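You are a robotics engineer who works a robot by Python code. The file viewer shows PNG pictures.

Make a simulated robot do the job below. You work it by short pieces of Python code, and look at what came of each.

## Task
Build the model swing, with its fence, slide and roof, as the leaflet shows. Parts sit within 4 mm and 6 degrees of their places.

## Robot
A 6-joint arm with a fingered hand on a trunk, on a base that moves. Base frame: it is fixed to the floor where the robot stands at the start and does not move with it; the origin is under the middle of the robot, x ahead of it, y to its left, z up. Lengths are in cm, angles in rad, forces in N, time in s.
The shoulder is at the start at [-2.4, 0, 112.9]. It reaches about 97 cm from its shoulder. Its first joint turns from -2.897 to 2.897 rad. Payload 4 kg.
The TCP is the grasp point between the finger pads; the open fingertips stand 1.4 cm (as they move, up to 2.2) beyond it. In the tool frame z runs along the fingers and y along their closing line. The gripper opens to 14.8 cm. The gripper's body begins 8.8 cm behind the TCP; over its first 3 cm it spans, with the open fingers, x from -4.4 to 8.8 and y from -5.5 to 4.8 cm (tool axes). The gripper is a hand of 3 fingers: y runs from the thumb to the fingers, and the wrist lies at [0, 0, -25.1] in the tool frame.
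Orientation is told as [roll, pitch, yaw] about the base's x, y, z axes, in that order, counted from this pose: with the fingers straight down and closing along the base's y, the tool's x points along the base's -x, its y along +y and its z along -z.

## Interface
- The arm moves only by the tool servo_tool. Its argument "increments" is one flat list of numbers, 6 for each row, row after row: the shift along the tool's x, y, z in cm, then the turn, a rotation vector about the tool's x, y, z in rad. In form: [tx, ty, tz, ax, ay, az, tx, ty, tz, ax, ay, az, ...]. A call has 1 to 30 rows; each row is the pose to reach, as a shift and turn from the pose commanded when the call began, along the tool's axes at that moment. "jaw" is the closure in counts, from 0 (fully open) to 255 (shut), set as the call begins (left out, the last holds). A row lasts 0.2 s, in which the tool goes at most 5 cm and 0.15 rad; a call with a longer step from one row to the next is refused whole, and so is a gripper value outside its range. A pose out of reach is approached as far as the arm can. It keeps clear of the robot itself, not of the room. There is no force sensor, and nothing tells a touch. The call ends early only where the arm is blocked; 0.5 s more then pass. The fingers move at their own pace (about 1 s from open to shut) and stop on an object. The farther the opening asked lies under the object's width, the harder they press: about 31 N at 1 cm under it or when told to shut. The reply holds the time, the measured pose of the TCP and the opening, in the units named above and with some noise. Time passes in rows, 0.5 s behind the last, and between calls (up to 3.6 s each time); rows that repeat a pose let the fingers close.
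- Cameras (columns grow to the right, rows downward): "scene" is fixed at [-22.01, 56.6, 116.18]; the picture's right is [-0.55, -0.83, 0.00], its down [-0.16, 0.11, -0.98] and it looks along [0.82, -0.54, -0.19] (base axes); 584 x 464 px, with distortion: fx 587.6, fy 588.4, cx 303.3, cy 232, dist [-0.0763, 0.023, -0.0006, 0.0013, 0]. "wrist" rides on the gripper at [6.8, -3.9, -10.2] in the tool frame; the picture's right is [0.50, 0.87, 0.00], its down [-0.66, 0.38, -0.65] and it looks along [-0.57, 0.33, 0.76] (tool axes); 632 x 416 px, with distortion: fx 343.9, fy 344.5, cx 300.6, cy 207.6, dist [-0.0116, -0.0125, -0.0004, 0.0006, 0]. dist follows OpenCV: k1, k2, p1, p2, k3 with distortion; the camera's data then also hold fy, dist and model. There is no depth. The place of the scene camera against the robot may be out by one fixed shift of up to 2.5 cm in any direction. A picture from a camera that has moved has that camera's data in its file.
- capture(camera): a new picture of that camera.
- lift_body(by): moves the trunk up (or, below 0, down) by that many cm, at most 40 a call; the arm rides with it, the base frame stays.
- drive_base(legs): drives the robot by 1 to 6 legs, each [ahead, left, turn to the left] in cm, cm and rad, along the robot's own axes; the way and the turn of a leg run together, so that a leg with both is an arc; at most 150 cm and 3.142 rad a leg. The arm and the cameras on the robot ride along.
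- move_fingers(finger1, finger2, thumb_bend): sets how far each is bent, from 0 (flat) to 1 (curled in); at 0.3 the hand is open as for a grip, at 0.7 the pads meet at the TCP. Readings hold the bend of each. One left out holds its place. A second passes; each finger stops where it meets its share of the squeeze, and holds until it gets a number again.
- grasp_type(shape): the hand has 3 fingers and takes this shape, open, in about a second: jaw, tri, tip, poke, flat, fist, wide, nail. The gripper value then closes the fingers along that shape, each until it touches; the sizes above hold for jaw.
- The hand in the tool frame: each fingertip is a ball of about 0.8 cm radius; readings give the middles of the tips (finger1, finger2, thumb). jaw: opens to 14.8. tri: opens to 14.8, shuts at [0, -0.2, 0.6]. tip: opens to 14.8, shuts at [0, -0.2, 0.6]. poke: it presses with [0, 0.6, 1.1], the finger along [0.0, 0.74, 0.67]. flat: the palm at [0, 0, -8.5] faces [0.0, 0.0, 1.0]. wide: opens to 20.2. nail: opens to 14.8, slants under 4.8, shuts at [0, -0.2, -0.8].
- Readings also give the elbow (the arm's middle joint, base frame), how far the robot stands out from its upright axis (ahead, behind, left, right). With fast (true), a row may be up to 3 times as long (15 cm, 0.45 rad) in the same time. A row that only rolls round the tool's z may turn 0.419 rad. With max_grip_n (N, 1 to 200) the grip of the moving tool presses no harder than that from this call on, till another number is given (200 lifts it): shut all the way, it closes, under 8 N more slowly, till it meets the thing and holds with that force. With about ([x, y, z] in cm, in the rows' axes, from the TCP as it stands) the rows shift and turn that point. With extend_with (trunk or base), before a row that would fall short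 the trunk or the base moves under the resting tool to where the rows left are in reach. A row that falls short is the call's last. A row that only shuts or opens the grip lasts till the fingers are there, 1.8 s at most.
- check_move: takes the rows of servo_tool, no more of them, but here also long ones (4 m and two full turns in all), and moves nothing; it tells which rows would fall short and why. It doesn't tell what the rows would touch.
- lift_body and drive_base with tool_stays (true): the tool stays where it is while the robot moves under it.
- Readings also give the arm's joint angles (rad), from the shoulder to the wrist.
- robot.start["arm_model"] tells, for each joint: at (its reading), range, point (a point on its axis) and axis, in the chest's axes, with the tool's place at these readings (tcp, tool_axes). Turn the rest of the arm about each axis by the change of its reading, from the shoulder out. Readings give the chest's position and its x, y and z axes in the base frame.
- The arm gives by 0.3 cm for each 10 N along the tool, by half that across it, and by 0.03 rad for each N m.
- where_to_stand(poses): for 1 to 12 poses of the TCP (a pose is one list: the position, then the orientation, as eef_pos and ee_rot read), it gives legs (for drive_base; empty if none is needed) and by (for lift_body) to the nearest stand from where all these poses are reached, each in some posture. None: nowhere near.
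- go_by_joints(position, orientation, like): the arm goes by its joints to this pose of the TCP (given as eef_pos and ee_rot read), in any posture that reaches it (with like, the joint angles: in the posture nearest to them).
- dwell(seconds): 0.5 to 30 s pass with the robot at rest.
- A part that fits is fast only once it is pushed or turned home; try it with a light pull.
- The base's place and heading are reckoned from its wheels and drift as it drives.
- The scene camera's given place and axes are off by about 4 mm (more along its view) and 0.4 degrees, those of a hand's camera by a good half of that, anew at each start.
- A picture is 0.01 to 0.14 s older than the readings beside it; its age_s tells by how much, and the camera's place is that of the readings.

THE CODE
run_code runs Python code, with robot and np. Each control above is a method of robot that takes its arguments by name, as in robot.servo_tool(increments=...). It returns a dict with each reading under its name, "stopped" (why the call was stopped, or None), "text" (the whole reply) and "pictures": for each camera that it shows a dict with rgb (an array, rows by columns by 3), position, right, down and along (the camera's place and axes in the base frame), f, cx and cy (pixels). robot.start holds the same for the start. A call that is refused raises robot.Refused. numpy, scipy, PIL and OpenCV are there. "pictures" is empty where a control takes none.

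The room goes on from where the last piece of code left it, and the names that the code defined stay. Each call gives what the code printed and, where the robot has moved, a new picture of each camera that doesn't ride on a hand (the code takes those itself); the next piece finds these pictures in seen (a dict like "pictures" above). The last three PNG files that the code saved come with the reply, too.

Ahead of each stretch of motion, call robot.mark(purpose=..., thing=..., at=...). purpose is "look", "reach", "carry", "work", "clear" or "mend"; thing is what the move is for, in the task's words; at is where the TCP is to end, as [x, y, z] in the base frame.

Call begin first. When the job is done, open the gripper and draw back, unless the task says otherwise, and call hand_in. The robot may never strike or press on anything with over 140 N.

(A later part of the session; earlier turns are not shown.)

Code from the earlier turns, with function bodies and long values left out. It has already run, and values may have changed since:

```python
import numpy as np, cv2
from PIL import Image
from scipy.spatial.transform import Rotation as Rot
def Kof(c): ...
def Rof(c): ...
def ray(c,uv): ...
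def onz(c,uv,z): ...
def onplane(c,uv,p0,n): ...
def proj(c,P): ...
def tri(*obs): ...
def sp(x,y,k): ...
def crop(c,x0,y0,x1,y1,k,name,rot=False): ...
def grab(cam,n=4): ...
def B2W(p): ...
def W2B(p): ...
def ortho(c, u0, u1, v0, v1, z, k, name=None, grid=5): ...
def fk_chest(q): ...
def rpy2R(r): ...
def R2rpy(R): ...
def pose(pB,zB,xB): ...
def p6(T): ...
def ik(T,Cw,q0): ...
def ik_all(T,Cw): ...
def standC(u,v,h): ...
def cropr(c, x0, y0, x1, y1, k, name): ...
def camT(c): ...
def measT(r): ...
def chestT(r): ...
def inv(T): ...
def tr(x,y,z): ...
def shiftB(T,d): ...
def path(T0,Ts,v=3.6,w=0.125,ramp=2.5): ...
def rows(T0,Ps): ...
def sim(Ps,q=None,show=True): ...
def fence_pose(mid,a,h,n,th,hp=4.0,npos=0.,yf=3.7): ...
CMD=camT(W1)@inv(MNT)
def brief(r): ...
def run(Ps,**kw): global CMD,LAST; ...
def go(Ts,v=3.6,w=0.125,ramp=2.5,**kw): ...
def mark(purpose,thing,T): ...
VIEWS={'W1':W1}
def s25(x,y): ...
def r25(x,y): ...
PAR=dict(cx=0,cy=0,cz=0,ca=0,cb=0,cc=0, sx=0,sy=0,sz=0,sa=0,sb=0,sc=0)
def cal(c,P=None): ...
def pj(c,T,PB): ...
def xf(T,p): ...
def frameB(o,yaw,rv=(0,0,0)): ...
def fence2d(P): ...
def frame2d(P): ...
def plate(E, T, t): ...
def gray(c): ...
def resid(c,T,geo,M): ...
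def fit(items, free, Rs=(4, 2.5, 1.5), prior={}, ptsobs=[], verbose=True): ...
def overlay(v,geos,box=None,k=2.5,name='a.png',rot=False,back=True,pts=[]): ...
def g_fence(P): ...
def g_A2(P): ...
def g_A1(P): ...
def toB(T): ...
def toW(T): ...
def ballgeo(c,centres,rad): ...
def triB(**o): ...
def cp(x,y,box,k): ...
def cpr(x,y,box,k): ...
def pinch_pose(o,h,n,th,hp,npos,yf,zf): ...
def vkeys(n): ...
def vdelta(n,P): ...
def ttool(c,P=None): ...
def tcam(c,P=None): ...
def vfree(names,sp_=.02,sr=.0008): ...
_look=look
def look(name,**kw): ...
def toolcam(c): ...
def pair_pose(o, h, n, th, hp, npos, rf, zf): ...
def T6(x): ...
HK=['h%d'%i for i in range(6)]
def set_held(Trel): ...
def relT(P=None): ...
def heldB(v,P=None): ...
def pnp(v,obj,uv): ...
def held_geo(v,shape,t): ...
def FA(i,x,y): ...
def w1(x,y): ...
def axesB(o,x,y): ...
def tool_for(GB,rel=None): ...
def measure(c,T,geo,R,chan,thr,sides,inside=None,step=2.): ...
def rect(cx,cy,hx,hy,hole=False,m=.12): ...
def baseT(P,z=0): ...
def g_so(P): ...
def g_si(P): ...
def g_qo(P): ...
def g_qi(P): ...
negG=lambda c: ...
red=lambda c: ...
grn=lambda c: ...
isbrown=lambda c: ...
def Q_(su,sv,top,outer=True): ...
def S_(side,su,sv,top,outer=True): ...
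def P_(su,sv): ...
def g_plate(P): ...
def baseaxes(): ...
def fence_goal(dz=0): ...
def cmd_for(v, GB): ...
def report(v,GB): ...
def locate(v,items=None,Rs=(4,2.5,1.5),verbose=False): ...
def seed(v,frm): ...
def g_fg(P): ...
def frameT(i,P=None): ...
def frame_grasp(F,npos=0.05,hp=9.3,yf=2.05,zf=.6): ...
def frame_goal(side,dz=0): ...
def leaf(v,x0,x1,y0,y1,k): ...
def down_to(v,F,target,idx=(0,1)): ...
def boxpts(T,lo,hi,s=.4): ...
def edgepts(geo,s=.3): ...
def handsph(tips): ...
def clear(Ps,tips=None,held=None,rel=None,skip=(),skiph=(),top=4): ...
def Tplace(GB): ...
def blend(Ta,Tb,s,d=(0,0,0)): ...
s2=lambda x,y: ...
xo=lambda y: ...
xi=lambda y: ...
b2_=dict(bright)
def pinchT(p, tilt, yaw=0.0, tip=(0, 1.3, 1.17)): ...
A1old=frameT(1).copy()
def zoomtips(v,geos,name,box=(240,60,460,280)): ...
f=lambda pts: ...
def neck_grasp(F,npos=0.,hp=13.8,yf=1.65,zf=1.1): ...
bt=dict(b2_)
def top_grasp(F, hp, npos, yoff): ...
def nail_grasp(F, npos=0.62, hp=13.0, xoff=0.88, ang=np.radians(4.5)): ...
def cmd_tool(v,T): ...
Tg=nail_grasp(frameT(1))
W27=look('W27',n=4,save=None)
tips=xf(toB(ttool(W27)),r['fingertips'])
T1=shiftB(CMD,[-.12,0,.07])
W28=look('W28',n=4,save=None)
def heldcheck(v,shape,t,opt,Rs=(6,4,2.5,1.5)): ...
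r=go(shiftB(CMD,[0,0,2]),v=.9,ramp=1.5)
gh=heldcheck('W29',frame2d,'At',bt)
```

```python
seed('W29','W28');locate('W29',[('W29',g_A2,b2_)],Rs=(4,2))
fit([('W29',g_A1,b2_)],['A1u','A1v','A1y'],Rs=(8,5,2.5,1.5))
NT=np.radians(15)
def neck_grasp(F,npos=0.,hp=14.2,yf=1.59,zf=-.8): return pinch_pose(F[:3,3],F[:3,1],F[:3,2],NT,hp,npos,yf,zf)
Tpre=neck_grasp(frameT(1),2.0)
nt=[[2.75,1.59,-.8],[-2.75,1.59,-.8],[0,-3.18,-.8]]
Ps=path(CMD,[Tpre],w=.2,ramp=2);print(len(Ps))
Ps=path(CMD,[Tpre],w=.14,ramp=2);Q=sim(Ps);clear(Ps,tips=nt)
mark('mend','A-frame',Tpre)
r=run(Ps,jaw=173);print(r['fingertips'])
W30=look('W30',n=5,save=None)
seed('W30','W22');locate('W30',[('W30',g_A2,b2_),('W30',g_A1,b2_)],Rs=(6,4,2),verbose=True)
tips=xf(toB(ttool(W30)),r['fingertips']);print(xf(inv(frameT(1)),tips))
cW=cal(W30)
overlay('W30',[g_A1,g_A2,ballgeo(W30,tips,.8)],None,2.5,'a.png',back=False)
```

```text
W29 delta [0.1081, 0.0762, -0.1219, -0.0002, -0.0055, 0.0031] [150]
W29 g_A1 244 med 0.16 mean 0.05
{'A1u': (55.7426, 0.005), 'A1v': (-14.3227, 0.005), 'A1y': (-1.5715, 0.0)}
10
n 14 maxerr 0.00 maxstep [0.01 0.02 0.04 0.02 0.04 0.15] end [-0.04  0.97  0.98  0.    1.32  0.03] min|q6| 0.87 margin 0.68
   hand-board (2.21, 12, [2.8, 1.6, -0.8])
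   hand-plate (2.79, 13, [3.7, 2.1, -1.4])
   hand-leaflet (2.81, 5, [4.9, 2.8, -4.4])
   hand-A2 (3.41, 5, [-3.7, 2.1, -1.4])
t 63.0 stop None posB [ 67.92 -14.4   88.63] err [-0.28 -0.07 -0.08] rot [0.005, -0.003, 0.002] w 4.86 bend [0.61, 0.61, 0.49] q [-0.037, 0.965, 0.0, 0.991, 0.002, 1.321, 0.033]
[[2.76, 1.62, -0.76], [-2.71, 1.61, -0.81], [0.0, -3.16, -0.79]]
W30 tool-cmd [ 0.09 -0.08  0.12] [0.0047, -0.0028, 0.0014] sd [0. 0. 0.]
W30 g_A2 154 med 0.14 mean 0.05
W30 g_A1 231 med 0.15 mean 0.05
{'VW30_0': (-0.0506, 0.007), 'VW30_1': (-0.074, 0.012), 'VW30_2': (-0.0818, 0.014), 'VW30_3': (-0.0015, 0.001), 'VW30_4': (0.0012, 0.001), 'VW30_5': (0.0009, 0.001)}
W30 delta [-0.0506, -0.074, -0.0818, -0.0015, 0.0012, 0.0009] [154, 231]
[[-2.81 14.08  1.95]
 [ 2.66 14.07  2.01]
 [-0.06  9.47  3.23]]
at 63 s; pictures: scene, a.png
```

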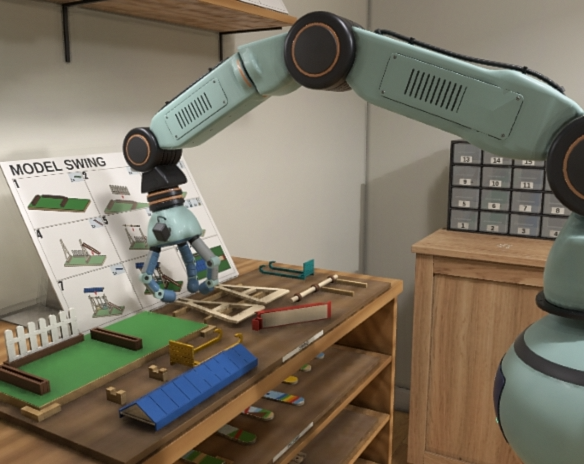

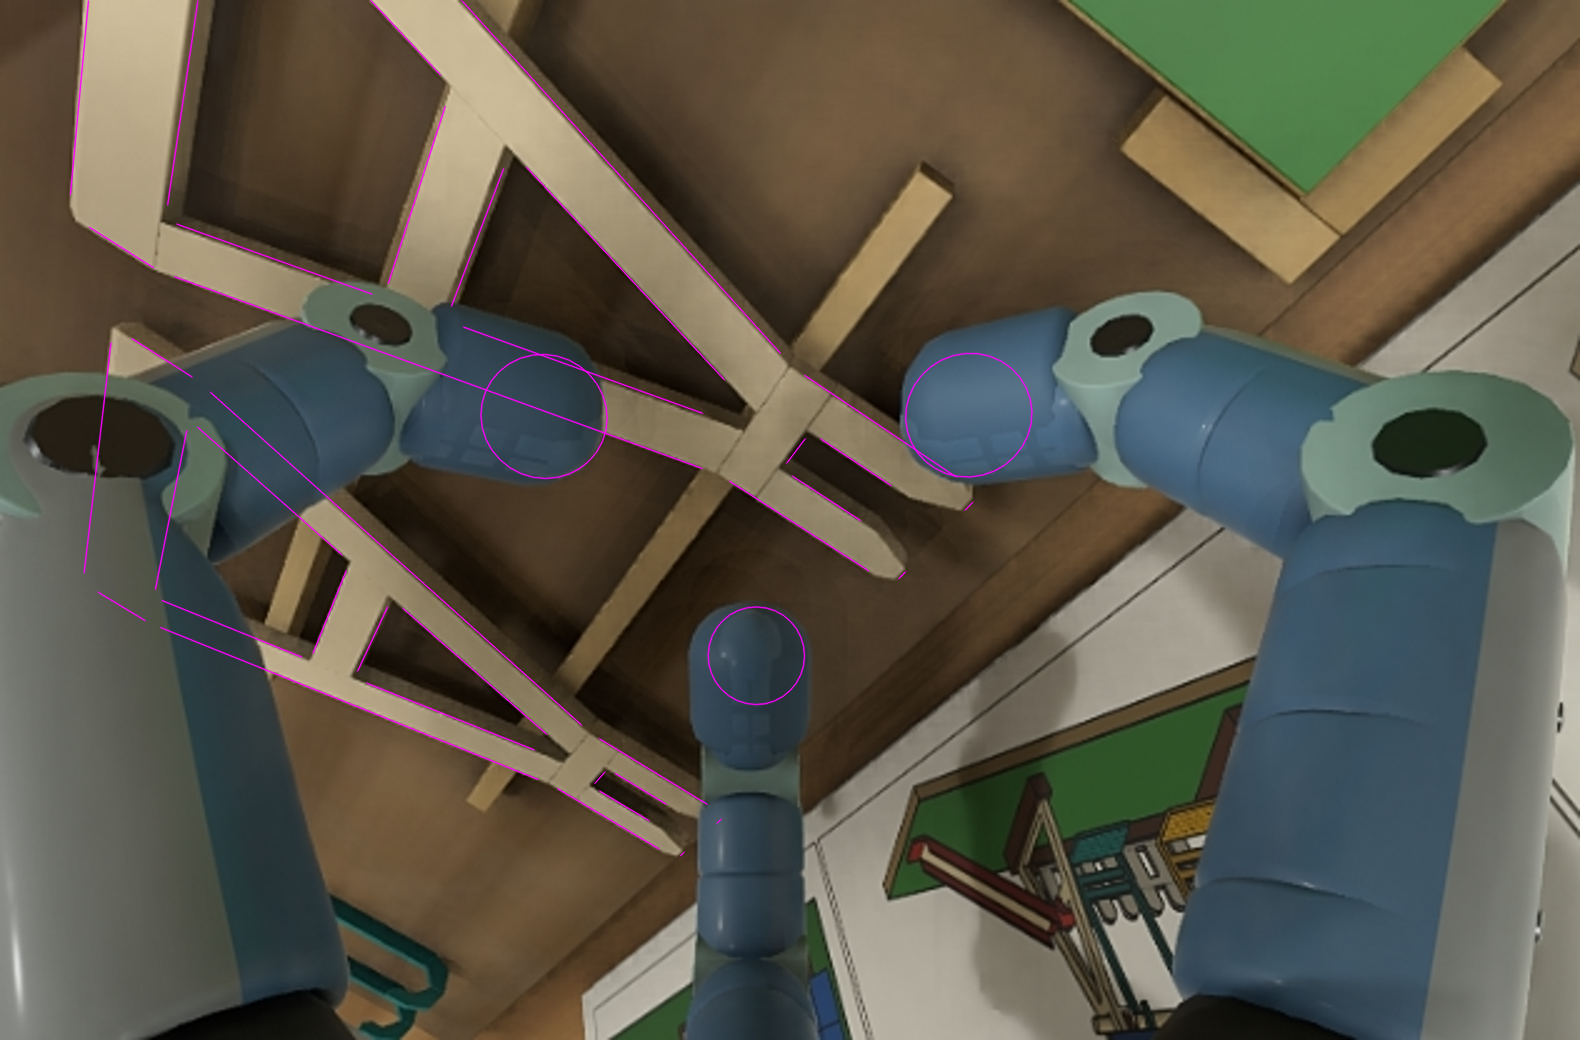

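```python
T1=down_to('W30',frameT(1),[-.05,14.1,-.02])
mark('mend','A-frame',T1)
r=go(T1,v=1.0,ramp=1.5,max_grip_n=8)
r=robot.move_fingers(finger1=0.87,finger2=0.87);LAST=r;brief(r);print(r['fingertips'])
W31=look('W31',n=4,save=None)
seed('W31','W30');locate('W31',[('W31',g_A2,b2_)],Rs=(4,2))
set_held(inv(ttool(W31))@toW(frameT(1)))
gh=heldcheck('W31',frame2d,'At',bt)
zoomtips('W31',[gh],'a.png',(150,60,440,300))
```

```text
t 64.1 stop None posB [ 67.95 -14.37  86.63] err [-0.28 -0.02 -0.09] rot [0.006, -0.003, 0.003] w 4.86 bend [0.61, 0.61, 0.49] q [-0.037, 0.997, 0.0, 0.99, 0.002, 1.292, 0.035]
t 65.4 stop None posB [ 67.96 -14.34  86.71] err [-0.26  0.01 -0.01] rot [0.003, -0.002, 0.002] w 3.37 bend [0.65, 0.65, 0.49] q [-0.037, 0.995, 0.0, 0.991, 0.002, 1.292, 0.035]
[[2.11, 1.27, -0.49], [-2.16, 1.19, -0.47], [0.0, -3.16, -0.79]]
W31 tool-cmd [ 0.05  0.01 -0.05] [0.0021, -0.0028, 0.0042] sd [0. 0. 0.]
W31 delta [0.0948, -0.1557, -0.041, 0.0028, 0.0024, -0.0001] [142]
moved in hand [-0.07 -0.05  0.13] deg [-0.27 -0.19  0.07]
tips [[-2.16, 13.74, -0.15], [2.11, 13.64, -0.16], [-0.07, 9.53, 1.28]]
at 65 s; pictures: scene, a.png
```

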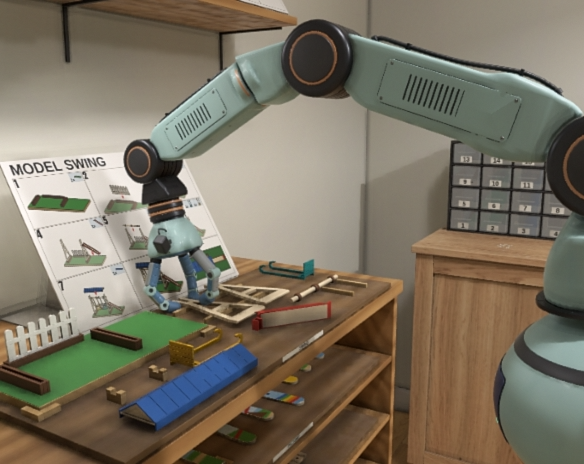

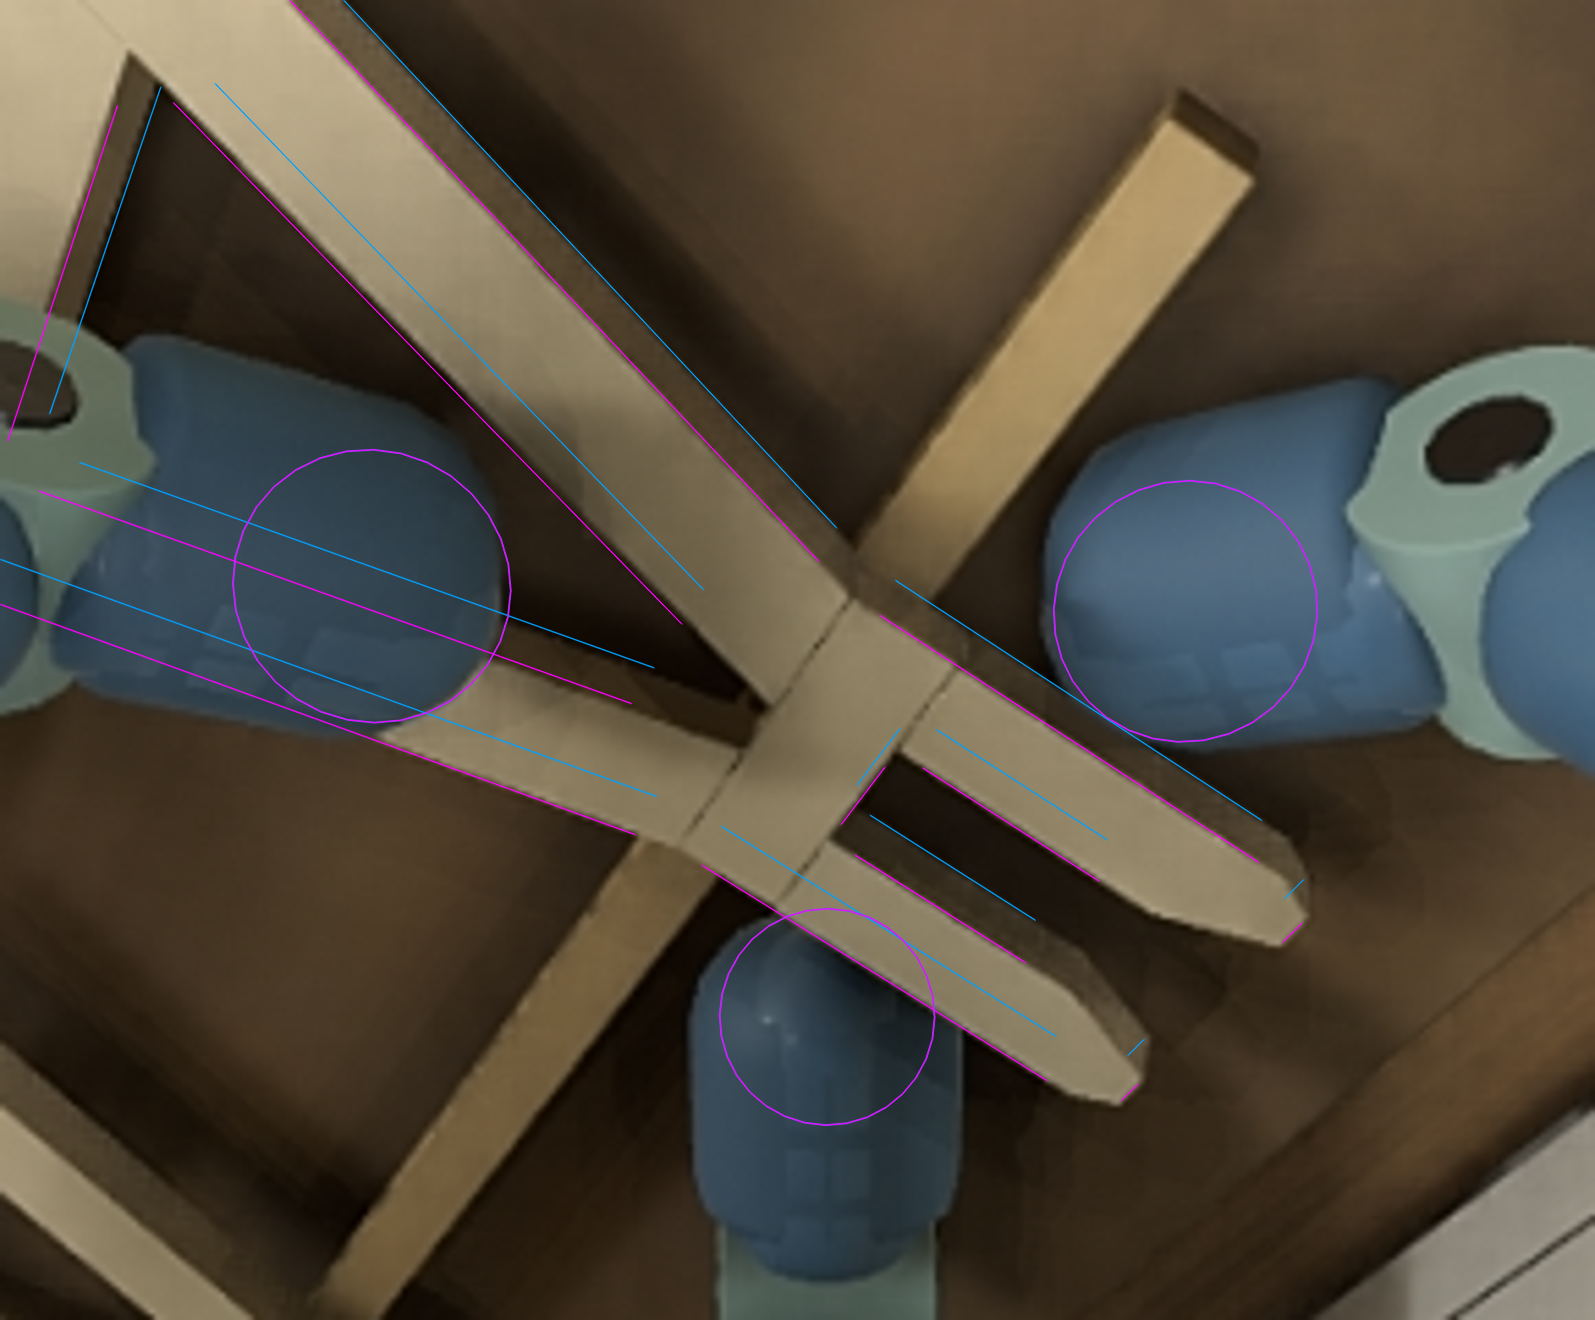

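```python
T1=shiftB(CMD,[0,0,.06])
r=run([T1]*3);print(r['fingertips'])
W32=look('W32',n=4,save=None)
seed('W32','W31');locate('W32',[('W32',g_A2,b2_)],Rs=(4,2))
gh=heldcheck('W32',frame2d,'At',bt);print(heldB('W32')[:3,3])
zoomtips('W32',[gh],'a.png',(150,60,440,300))
```

```text
t 66.1 stop None posB [ 68.1  -14.36  86.93] err [-0.12 -0.01  0.15] rot [0.001, -0.003, 0.002] w 3.1 bend [0.67, 0.66, 0.49] q [-0.037, 0.993, 0.0, 0.99, 0.002, 1.293, 0.035]
[[1.8, 1.04, -0.45], [-1.79, 1.0, -0.46], [0.0, -3.16, -0.79]]
W32 tool-cmd [ 0.02 -0.12  0.04] [0.0027, -0.0029, 0.0035] sd [0. 0. 0.]
W32 delta [0.1252, -0.0126, -0.1938, 0.0009, 0.0019, 0.0001] [144]
moved in hand [-0.14 -0.05  0.03] deg [-0.83  0.56 -1.02]
tips [[-1.96, 13.53, 0.02], [1.63, 13.54, 0.07], [-0.12, 9.56, 1.39]]
[ 55.7  -14.12  87.33]
at 66 s; pictures: scene, a.png
```

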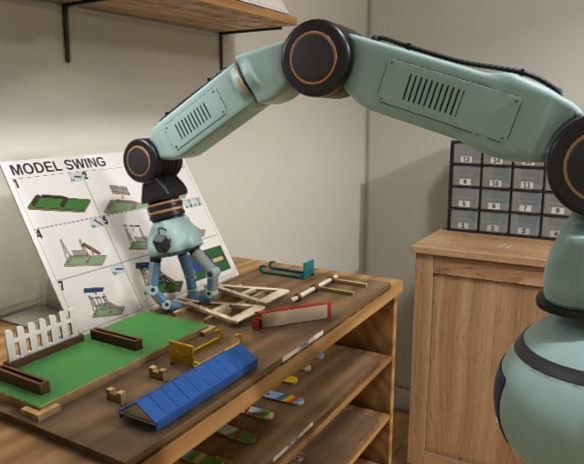

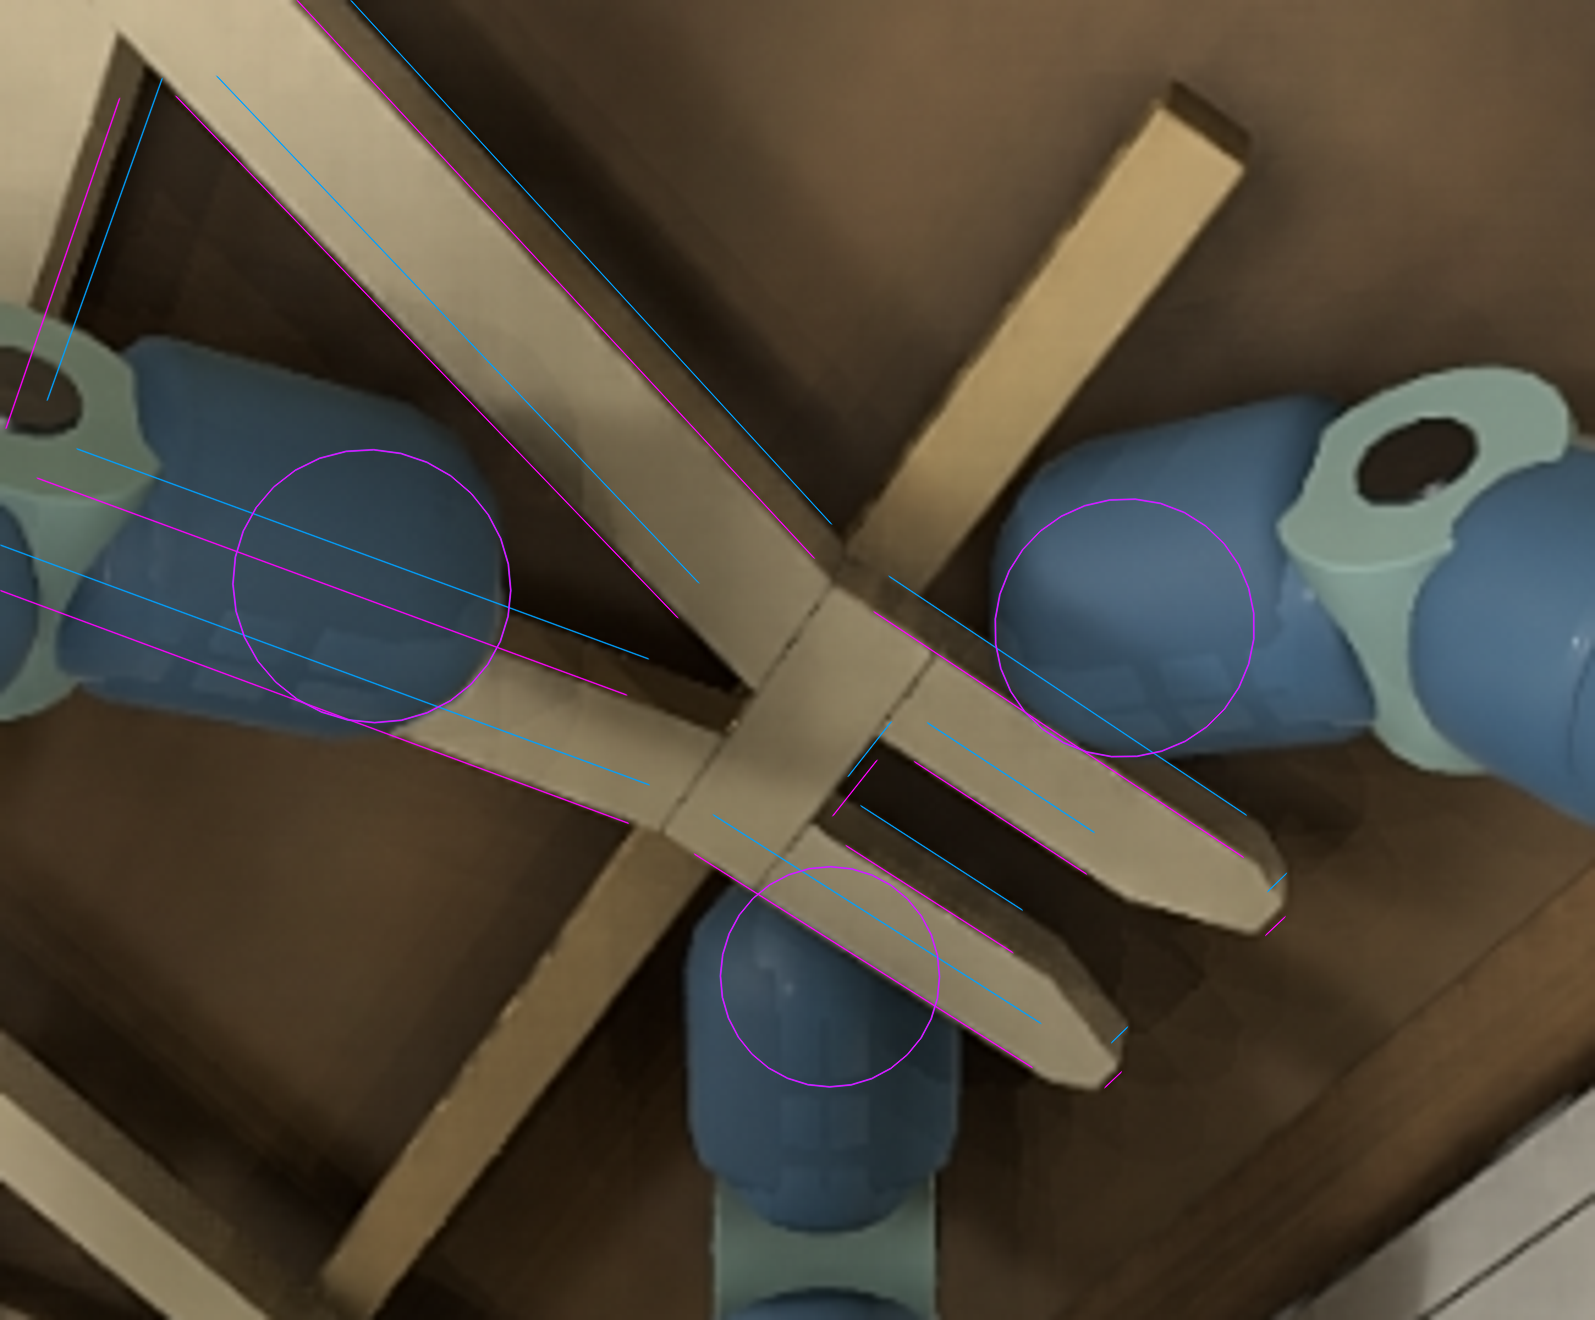

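```python
TIP=(0,1.02,-.45)
p0=xf(toB(CMD),TIP);print(p0)
T1=shiftB(CMD,[-.3,0,3])
mark('carry','A-frame',Tplace(frame_goal(1,4)))
r=go(T1,v=1.3,ramp=1.5);print(r['fingertips'])
W33=look('W33',n=4,save=None)
def pivot(ang,tip=TIP):
    set_held(tr(*tip)@T6([0,0,0,ang,0,0])@tr(*(-np.array(tip)))@relT())
rel32=relT().copy()
pivot(np.radians(-15));print(heldB('W33')[:3,3])
gh=held_geo('W33',frame2d,'At')
overlay('W33',[gh],None,2.5,'a.png',back=False)
```

```text
[ 69.32 -14.35  86.95]
t 67.3 stop None posB [ 67.7  -14.21  89.76] err [-0.22  0.15 -0.02] rot [0.003, -0.002, 0.002] w 3.04 bend [0.67, 0.67, 0.49] q [-0.038, 0.942, 0.0, 1.007, 0.002, 1.328, 0.037]
[[1.78, 0.87, -0.28], [-1.78, 0.85, -0.33], [0.0, -3.16, -0.79]]
W33 tool-cmd [-0.07 -0.05  0.06] [0.0037, -0.003, 0.004] sd [0. 0. 0.]
[ 55.84 -14.37  86.59]
at 67 s; pictures: scene, a.png
```

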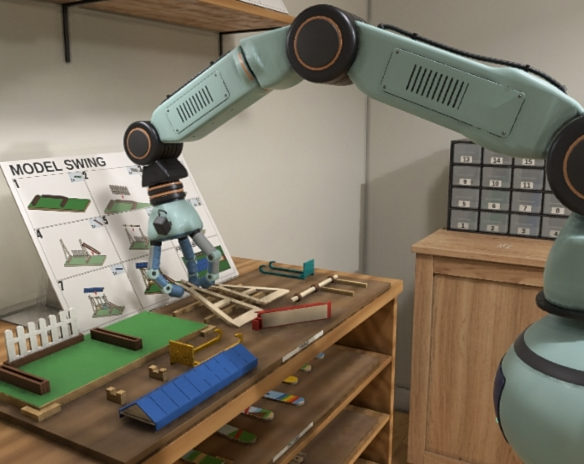

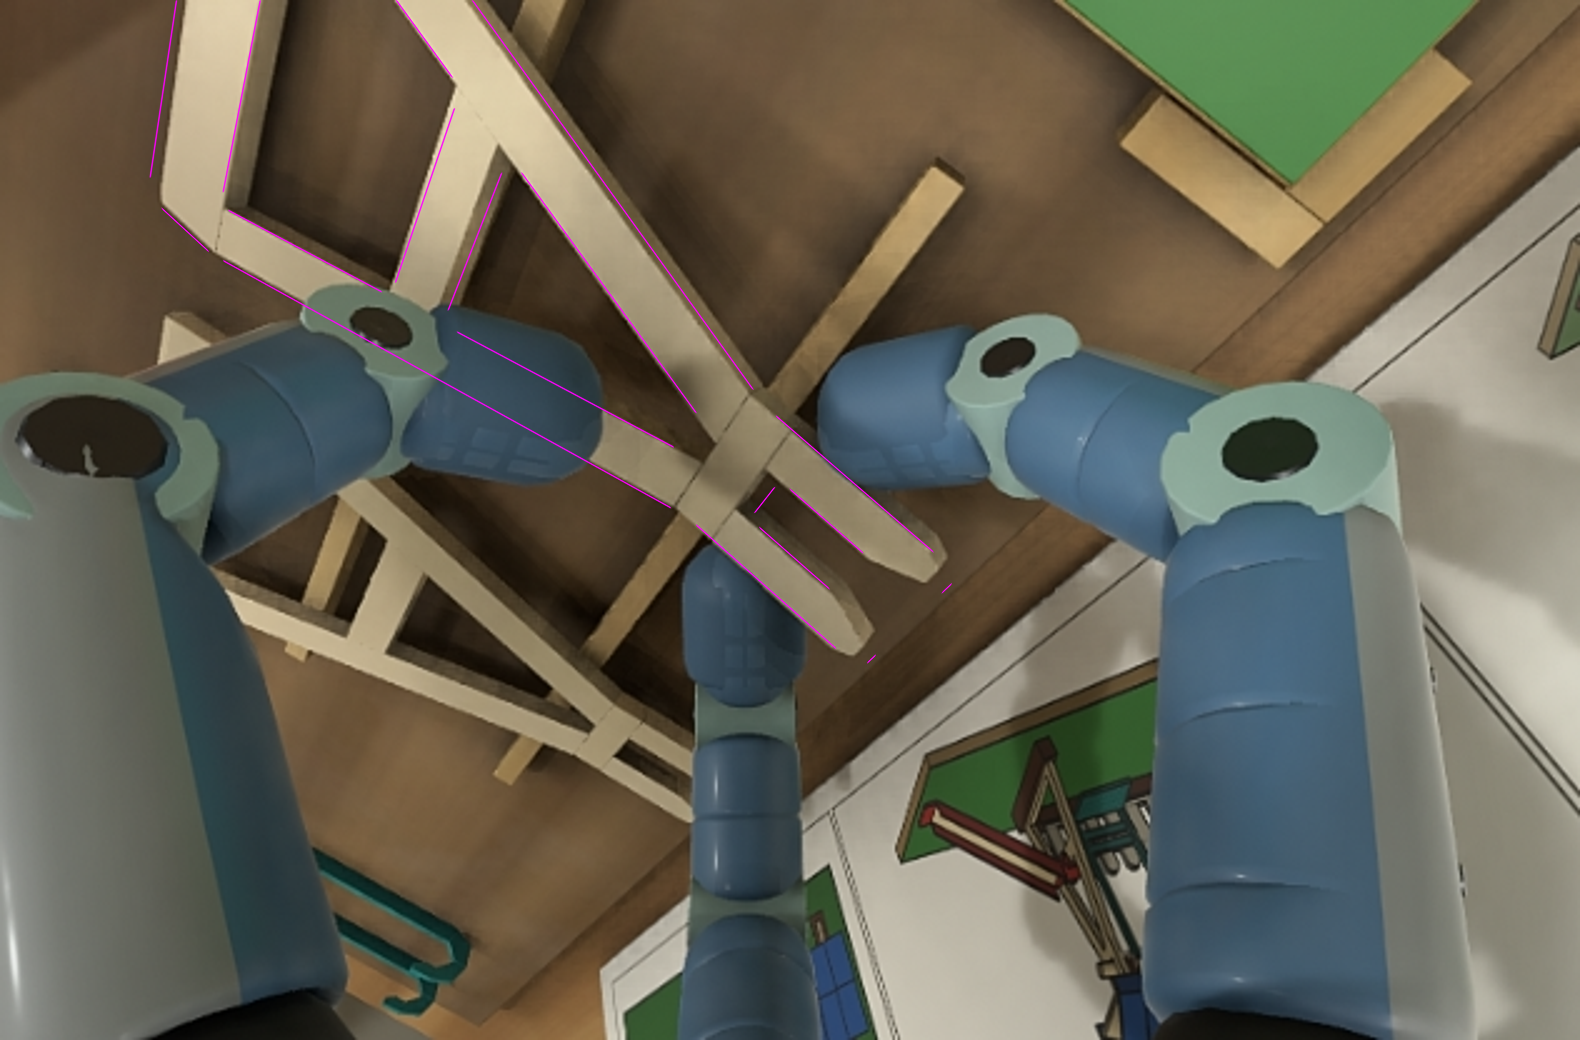

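```python
relk=relT().copy()
def freegeo(v,T0):
    ks=['G%s_%d'%(v,i) for i in range(6)]
    for k in ks:PAR[k]=0.
    def g(P): return plate(frame2d(P),T0@T6([P[k] for k in ks]),P['At'])
    g.T=lambda:T0@T6([PAR[k] for k in ks])
    return g,ks
its=[];fk=[]
for v,T0 in(('W30',frameT(1)),('W3',frameT(2)),('W2',frameT(2)),('W25',frameT(2)),('W18',A1old),('W27',frameB([55.6264,-13.6133,PAR['Az']-.25],-1.6581))):
    g,ks=freegeo(v,T0);its.append((v,g,bt));fk+=ks
DK='AW Ab Ar0 Ar1 At0 At1 AH Afo Afi Alw'.split()
fit(its,fk+DK,Rs=(2.5,2),prior={'AW':(8,.002),'AH':(15.6,.01)},verbose=False);print({k:round(PAR[k],3) for k in DK})
for v,g,o in its:
    M=measure(VIEWS[v],tcam(VIEWS[v]),g(PAR),2,gray,18,'top',bt['inside']);e=resid(VIEWS[v],tcam(VIEWS[v]),g(PAR),M);print(v,len(M),np.median(np.abs(e)).round(2),e.mean().round(2),g.T()[:3,3])
def fitheld(v,shape,t,opt,shifts=((0,0,0),)):
    base=relT().copy();best=None
    for s_ in shifts:
        set_held(base@tr(*s_));g=held_geo(v,shape,t);fit([(v,g,opt)],HK,Rs=(5,3,2,1.5),verbose=False)
        M=measure(VIEWS[v],tcam(VIEWS[v]),g(PAR),1.5,opt.get('chan',gray),opt['thr'],opt.get('sides',False),opt['inside']);e=resid(VIEWS[v],tcam(VIEWS[v]),g(PAR),M);sc=(np.abs(e)<.5).sum()
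        if best is None or sc>best[0]:best=(sc,relT().copy(),np.median(np.abs(e)))
    set_held(best[1]);print(v,'inliers',best[0],'med %.2f'%best[2],'tips',xf(inv(relT()),VIEWS[v]['r']['fingertips']).round(2).tolist());return g
set_held(rel32);fitheld('W32',frame2d,'At',bt,[(0,0,0),(0,-.2,0)])
set_held(relk);gh=fitheld('W33',frame2d,'At',bt,[(0,0,0),(0,-.2,0),(0,-.35,0)]);print(heldB('W33'))
zoomtips('W33',[gh],'a.png',(150,60,440,300))
```

```text
{'AW': 8.0, 'Ab': 1.721, 'Ar0': 5.75, 'Ar1': 6.758, 'At0': 12.001, 'At1': 12.78, 'AH': 15.592, 'Afo': 2.383, 'Afi': 0.88, 'Alw': 0.996}
W30 432 0.08 0.07 [ 55.67 -14.4   87.01]
W3 369 0.04 -0.01 [ 56.61 -24.06  86.99]
W2 344 0.14 -0.27 [ 56.67 -24.12  87.13]
W25 383 0.05 -0.02 [ 56.6  -24.21  86.99]
W18 526 0.07 -0.03 [ 56.83 -14.21  86.99]
W27 514 0.08 0.11 [ 55.59 -13.64  87.08]
W32 inliers 392 med 0.08 tips [[-1.92, 13.66, -0.01], [1.67, 13.62, -0.0], [-0.11, 9.7, 1.42]]
W33 inliers 422 med 0.09 tips [[-1.89, 13.61, -0.14], [1.67, 13.58, -0.1], [-0.13, 10.41, 2.39]]
[[  0.     0.96  -0.28  55.68]
 [ -1.     0.01   0.01 -14.63]
 [  0.01   0.28   0.96  86.13]
 [  0.     0.     0.     1.  ]]
at 67 s; pictures: a.png
```

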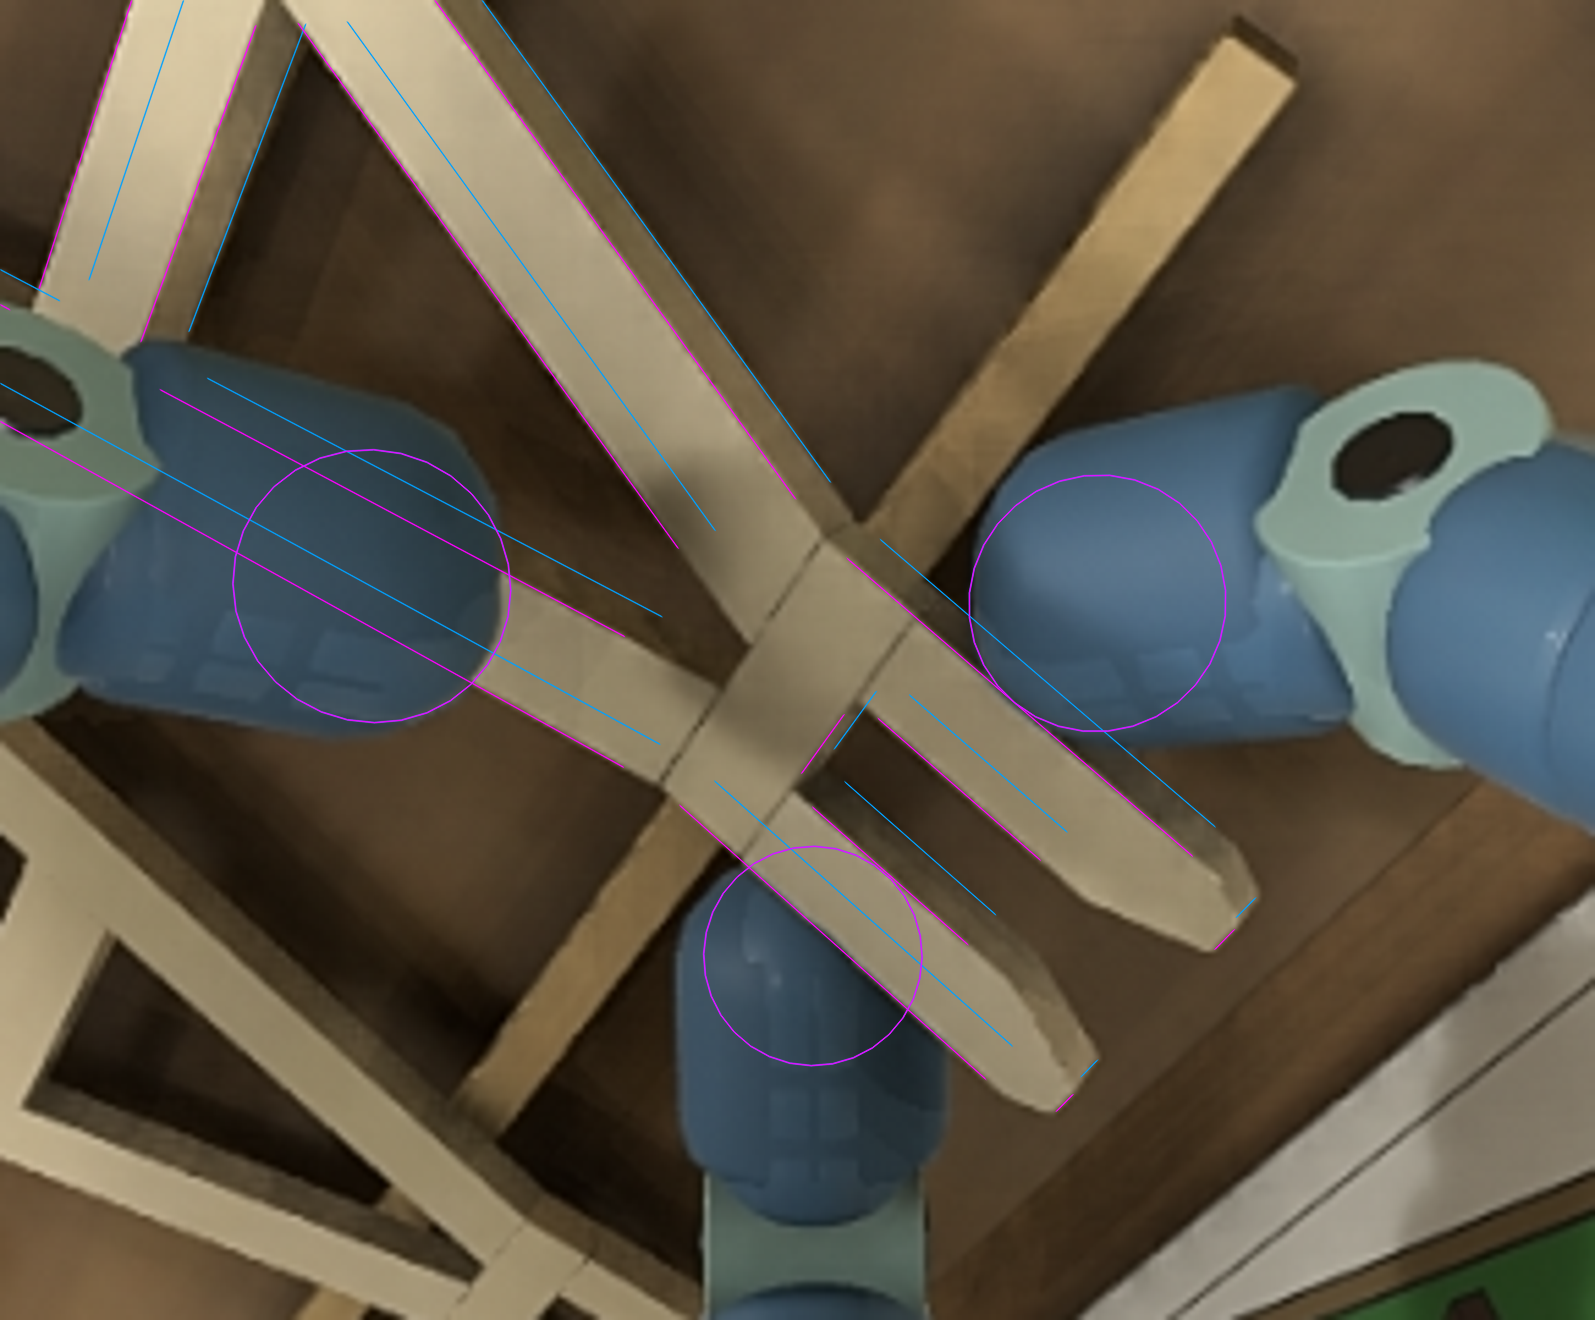

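```python
TIP=(0,.86,-.3)
p0=xf(toB(CMD),TIP);print(p0);v0=p0[1]
V=[pinchT([67.3,v0,94.0],np.radians(11),0,TIP),pinchT([64.3,v0,97.3],np.radians(6),0,TIP)]
r=run(path(CMD,V,v=2.0,w=.09,ramp=1.5));print(r['fingertips'])
W34=look('W34',n=4,save=None)
for a in np.arange(-60,0,1.):
    rel0=relT().copy();pivot(np.radians(a),TIP);z=heldB('W34')[2,3];set_held(rel0)
    if z>86.1:break
print(a);pivot(np.radians(a),TIP)
gh=fitheld('W34',frame2d,'At',dict(bt,thr=10,inside=lambda c:c[0]>60 and c[0]>=c[2] and c[0]>=c[1]-6),[(0,0,0),(0,-.2,0),(0,.2,0)]);print(heldB('W34'))
overlay('W34',[gh],None,2.5,'a.png',back=False)
```

```text
[ 68.83 -14.35  89.85]
t 68.9 stop None posB [ 63.33 -14.35  96.97] err [-0.08  0.   -0.12] rot [-0.001, 0.002, -0.003] w 3.04 bend [0.67, 0.67, 0.49] q [-0.042, 0.593, 0.0, 1.45, -0.003, 1.072, 0.033]
[[1.78, 0.87, -0.28], [-1.78, 0.85, -0.33], [0.0, -3.16, -0.79]]
W34 tool-cmd [0.04 0.01 0.2 ] [0.0001, -0.0007, -0.0054] sd [0. 0. 0.]
-29.0
W34 inliers 429 med 0.09 tips [[-1.86, 13.62, -0.15], [1.7, 13.62, -0.1], [-0.11, 12.11, 3.63]]
[[  0.01   0.57  -0.82  56.41]
 [ -1.     0.01  -0.01 -14.54]
 [  0.     0.82   0.57  86.  ]
 [  0.     0.     0.     1.  ]]
at 69 s; pictures: scene, a.png
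```

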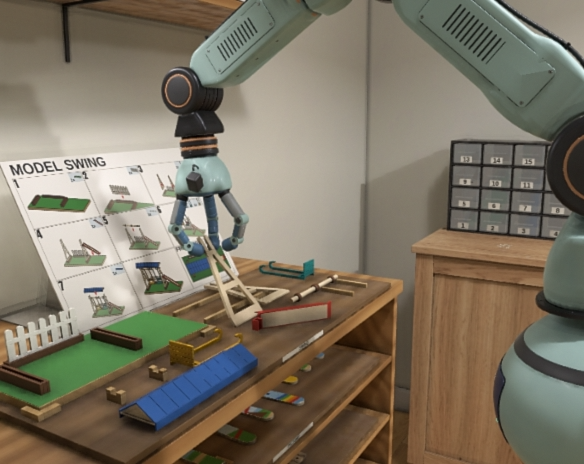

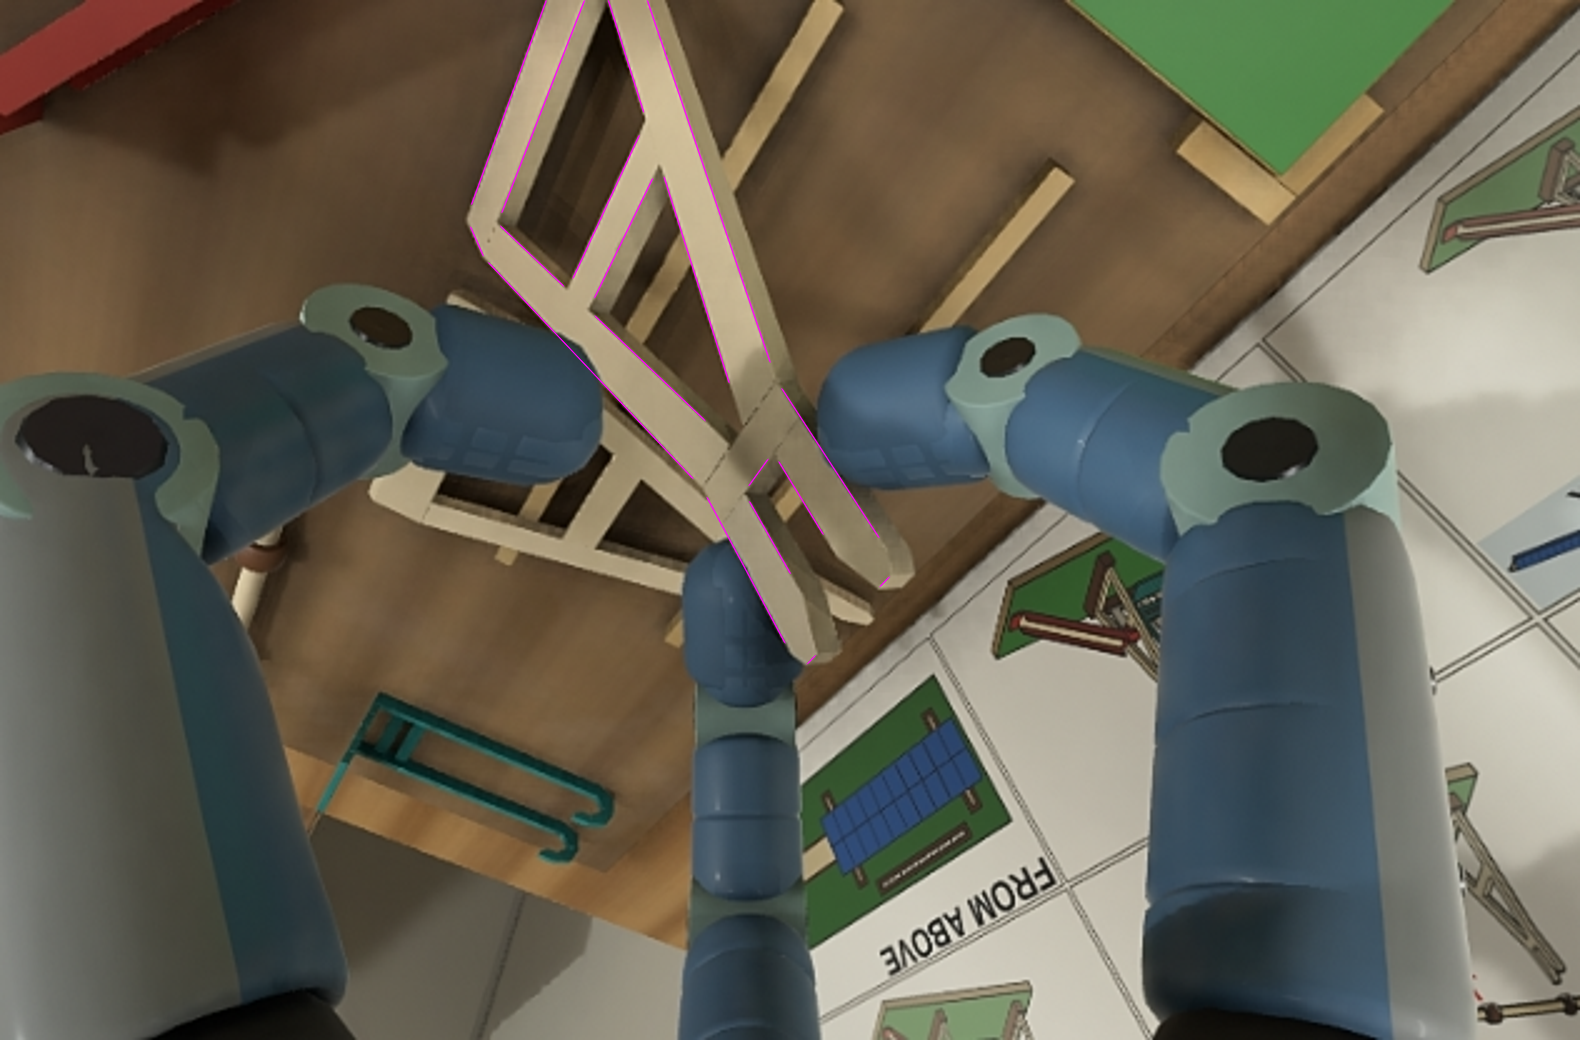

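```python
import inspect, time
sc=grab('scene',4); sc['name']='S35'; VIEWS['S35']=sc
Image.fromarray(sc['rgb']).resize((1460,1160),Image.BICUBIC).save('s.png')
c=look('W35',n=4,save=False) if 'save' in inspect.signature(_look).parameters else look('W35')
Image.fromarray(c['rgb']).resize((1580,1040),Image.BICUBIC).save('w.png')
print(list(VIEWS.keys()))
for k,c_ in VIEWS.items():
    if 'tool' in c_: print(k, toB(c_['tool'])[:3,3].round(1), toB(tcam(c_))[:3,2].round(2))
brief(LAST)
```

```text
W35 tool-cmd [0.04 0.01 0.2 ] [0.0001, -0.0007, -0.0054] sd [0. 0. 0.]
['W1', 'W2', 'W3', 'S3', 'W4', 'W5', 'W6', 'W7', 'W8', 'W9', 'S9', 'S1', 'W10', 'W11', 'W12', 'S12', 'W13', 'W14', 'W15', 'W16', 'W17', 'W18', 'W19', 'W20', 'S20', 'W21', 'S21', 'W22', 'W23', 'W24', 'W25', 'W26', 'W27', 'W28', 'W29', 'W30', 'W31', 'W32', 'W33', 'W34', 'S35', 'W35']
W1 [ 45.1 -38.  112.3] [ 0.57  0.33 -0.76]
W2 [ 60.  -29.1 100. ] [ 0.33 -0.49 -0.81]
W3 [ 62.1 -31.   94.9] [-0.64  0.13 -0.76]
W4 [ 61.9 -33.2  91.5] [-0.64  0.13 -0.76]
W5 [ 61.9 -33.2  91.5] [-0.64  0.12 -0.76]
W6 [ 61.7 -33.   90.1] [-0.64  0.13 -0.76]
W7 [ 61.7 -33.   90. ] [-0.64  0.12 -0.76]
W8 [ 61.9 -33.   90. ] [-0.64  0.12 -0.76]
W9 [ 61.8 -33.   93.9] [-0.64  0.13 -0.76]
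W10 [ 61.8 -33.   93.9] [-0.64  0.13 -0.76]
W11 [62.3  8.6 99.1] [ 0.58 -0.6  -0.55]
W12 [66.7 14.4 93.4] [ 0.58 -0.6  -0.55]
W13 [67.4 14.7 91.7] [ 0.59 -0.6  -0.55]
W14 [67.4 14.6 91. ] [ 0.59 -0.6  -0.55]
W15 [67.5 14.5 90.4] [ 0.58 -0.59 -0.55]
W16 [67.5 14.5 90.4] [ 0.58 -0.59 -0.56]
W17 [62.9  0.1 96.8] [ 0.44 -0.57 -0.7 ]
W18 [ 64.6 -14.4  91.4] [-0.06 -0.57 -0.82]
W19 [ 64.6 -14.2  88.8] [-0.06 -0.57 -0.82]
W20 [ 64.  -14.2  92.1] [-0.06 -0.57 -0.82]
W21 [ 56.4 -14.1 101.9] [ 0.44 -0.58 -0.68]
W22 [ 68.1 -14.4  90.6] [ 0.17 -0.57 -0.8 ]
W23 [ 68.  -14.4  88.1] [ 0.18 -0.57 -0.8 ]
W24 [ 68.1 -14.3  88. ] [ 0.17 -0.57 -0.8 ]
W25 [ 64.5 -14.2  93.4] [-0.57 -0.33 -0.75]
W26 [ 68.8 -15.2  89.5] [-0.6  -0.28 -0.75]
W27 [ 68.4 -15.6  86.8] [-0.57 -0.32 -0.75]
W28 [ 68.2 -15.6  87. ] [-0.57 -0.32 -0.75]
W29 [ 68.3 -15.6  88.8] [-0.57 -0.32 -0.76]
W30 [ 68.1 -14.2  88.6] [ 0.12 -0.57 -0.81]
W31 [ 68.2 -14.3  86.8] [ 0.12 -0.57 -0.81]
W32 [ 68.1 -14.3  86.8] [ 0.12 -0.57 -0.81]
W33 [ 67.9 -14.4  89.7] [ 0.12 -0.57 -0.81]
W34 [ 63.4 -14.3  96.9] [ 0.25 -0.57 -0.79]
W35 [ 63.4 -14.3  96.9] [ 0.25 -0.57 -0.79]
t 68.9 stop None posB [ 63.33 -14.35  96.97] err [-0.08  0.   -0.12] rot [-0.001, 0.002, -0.003] w 3.04 bend [0.67, 0.67, 0.49] q [-0.042, 0.593, 0.0, 1.45, -0.003, 1.072, 0.033]
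at 69 s; pictures: s.png, w.png
```

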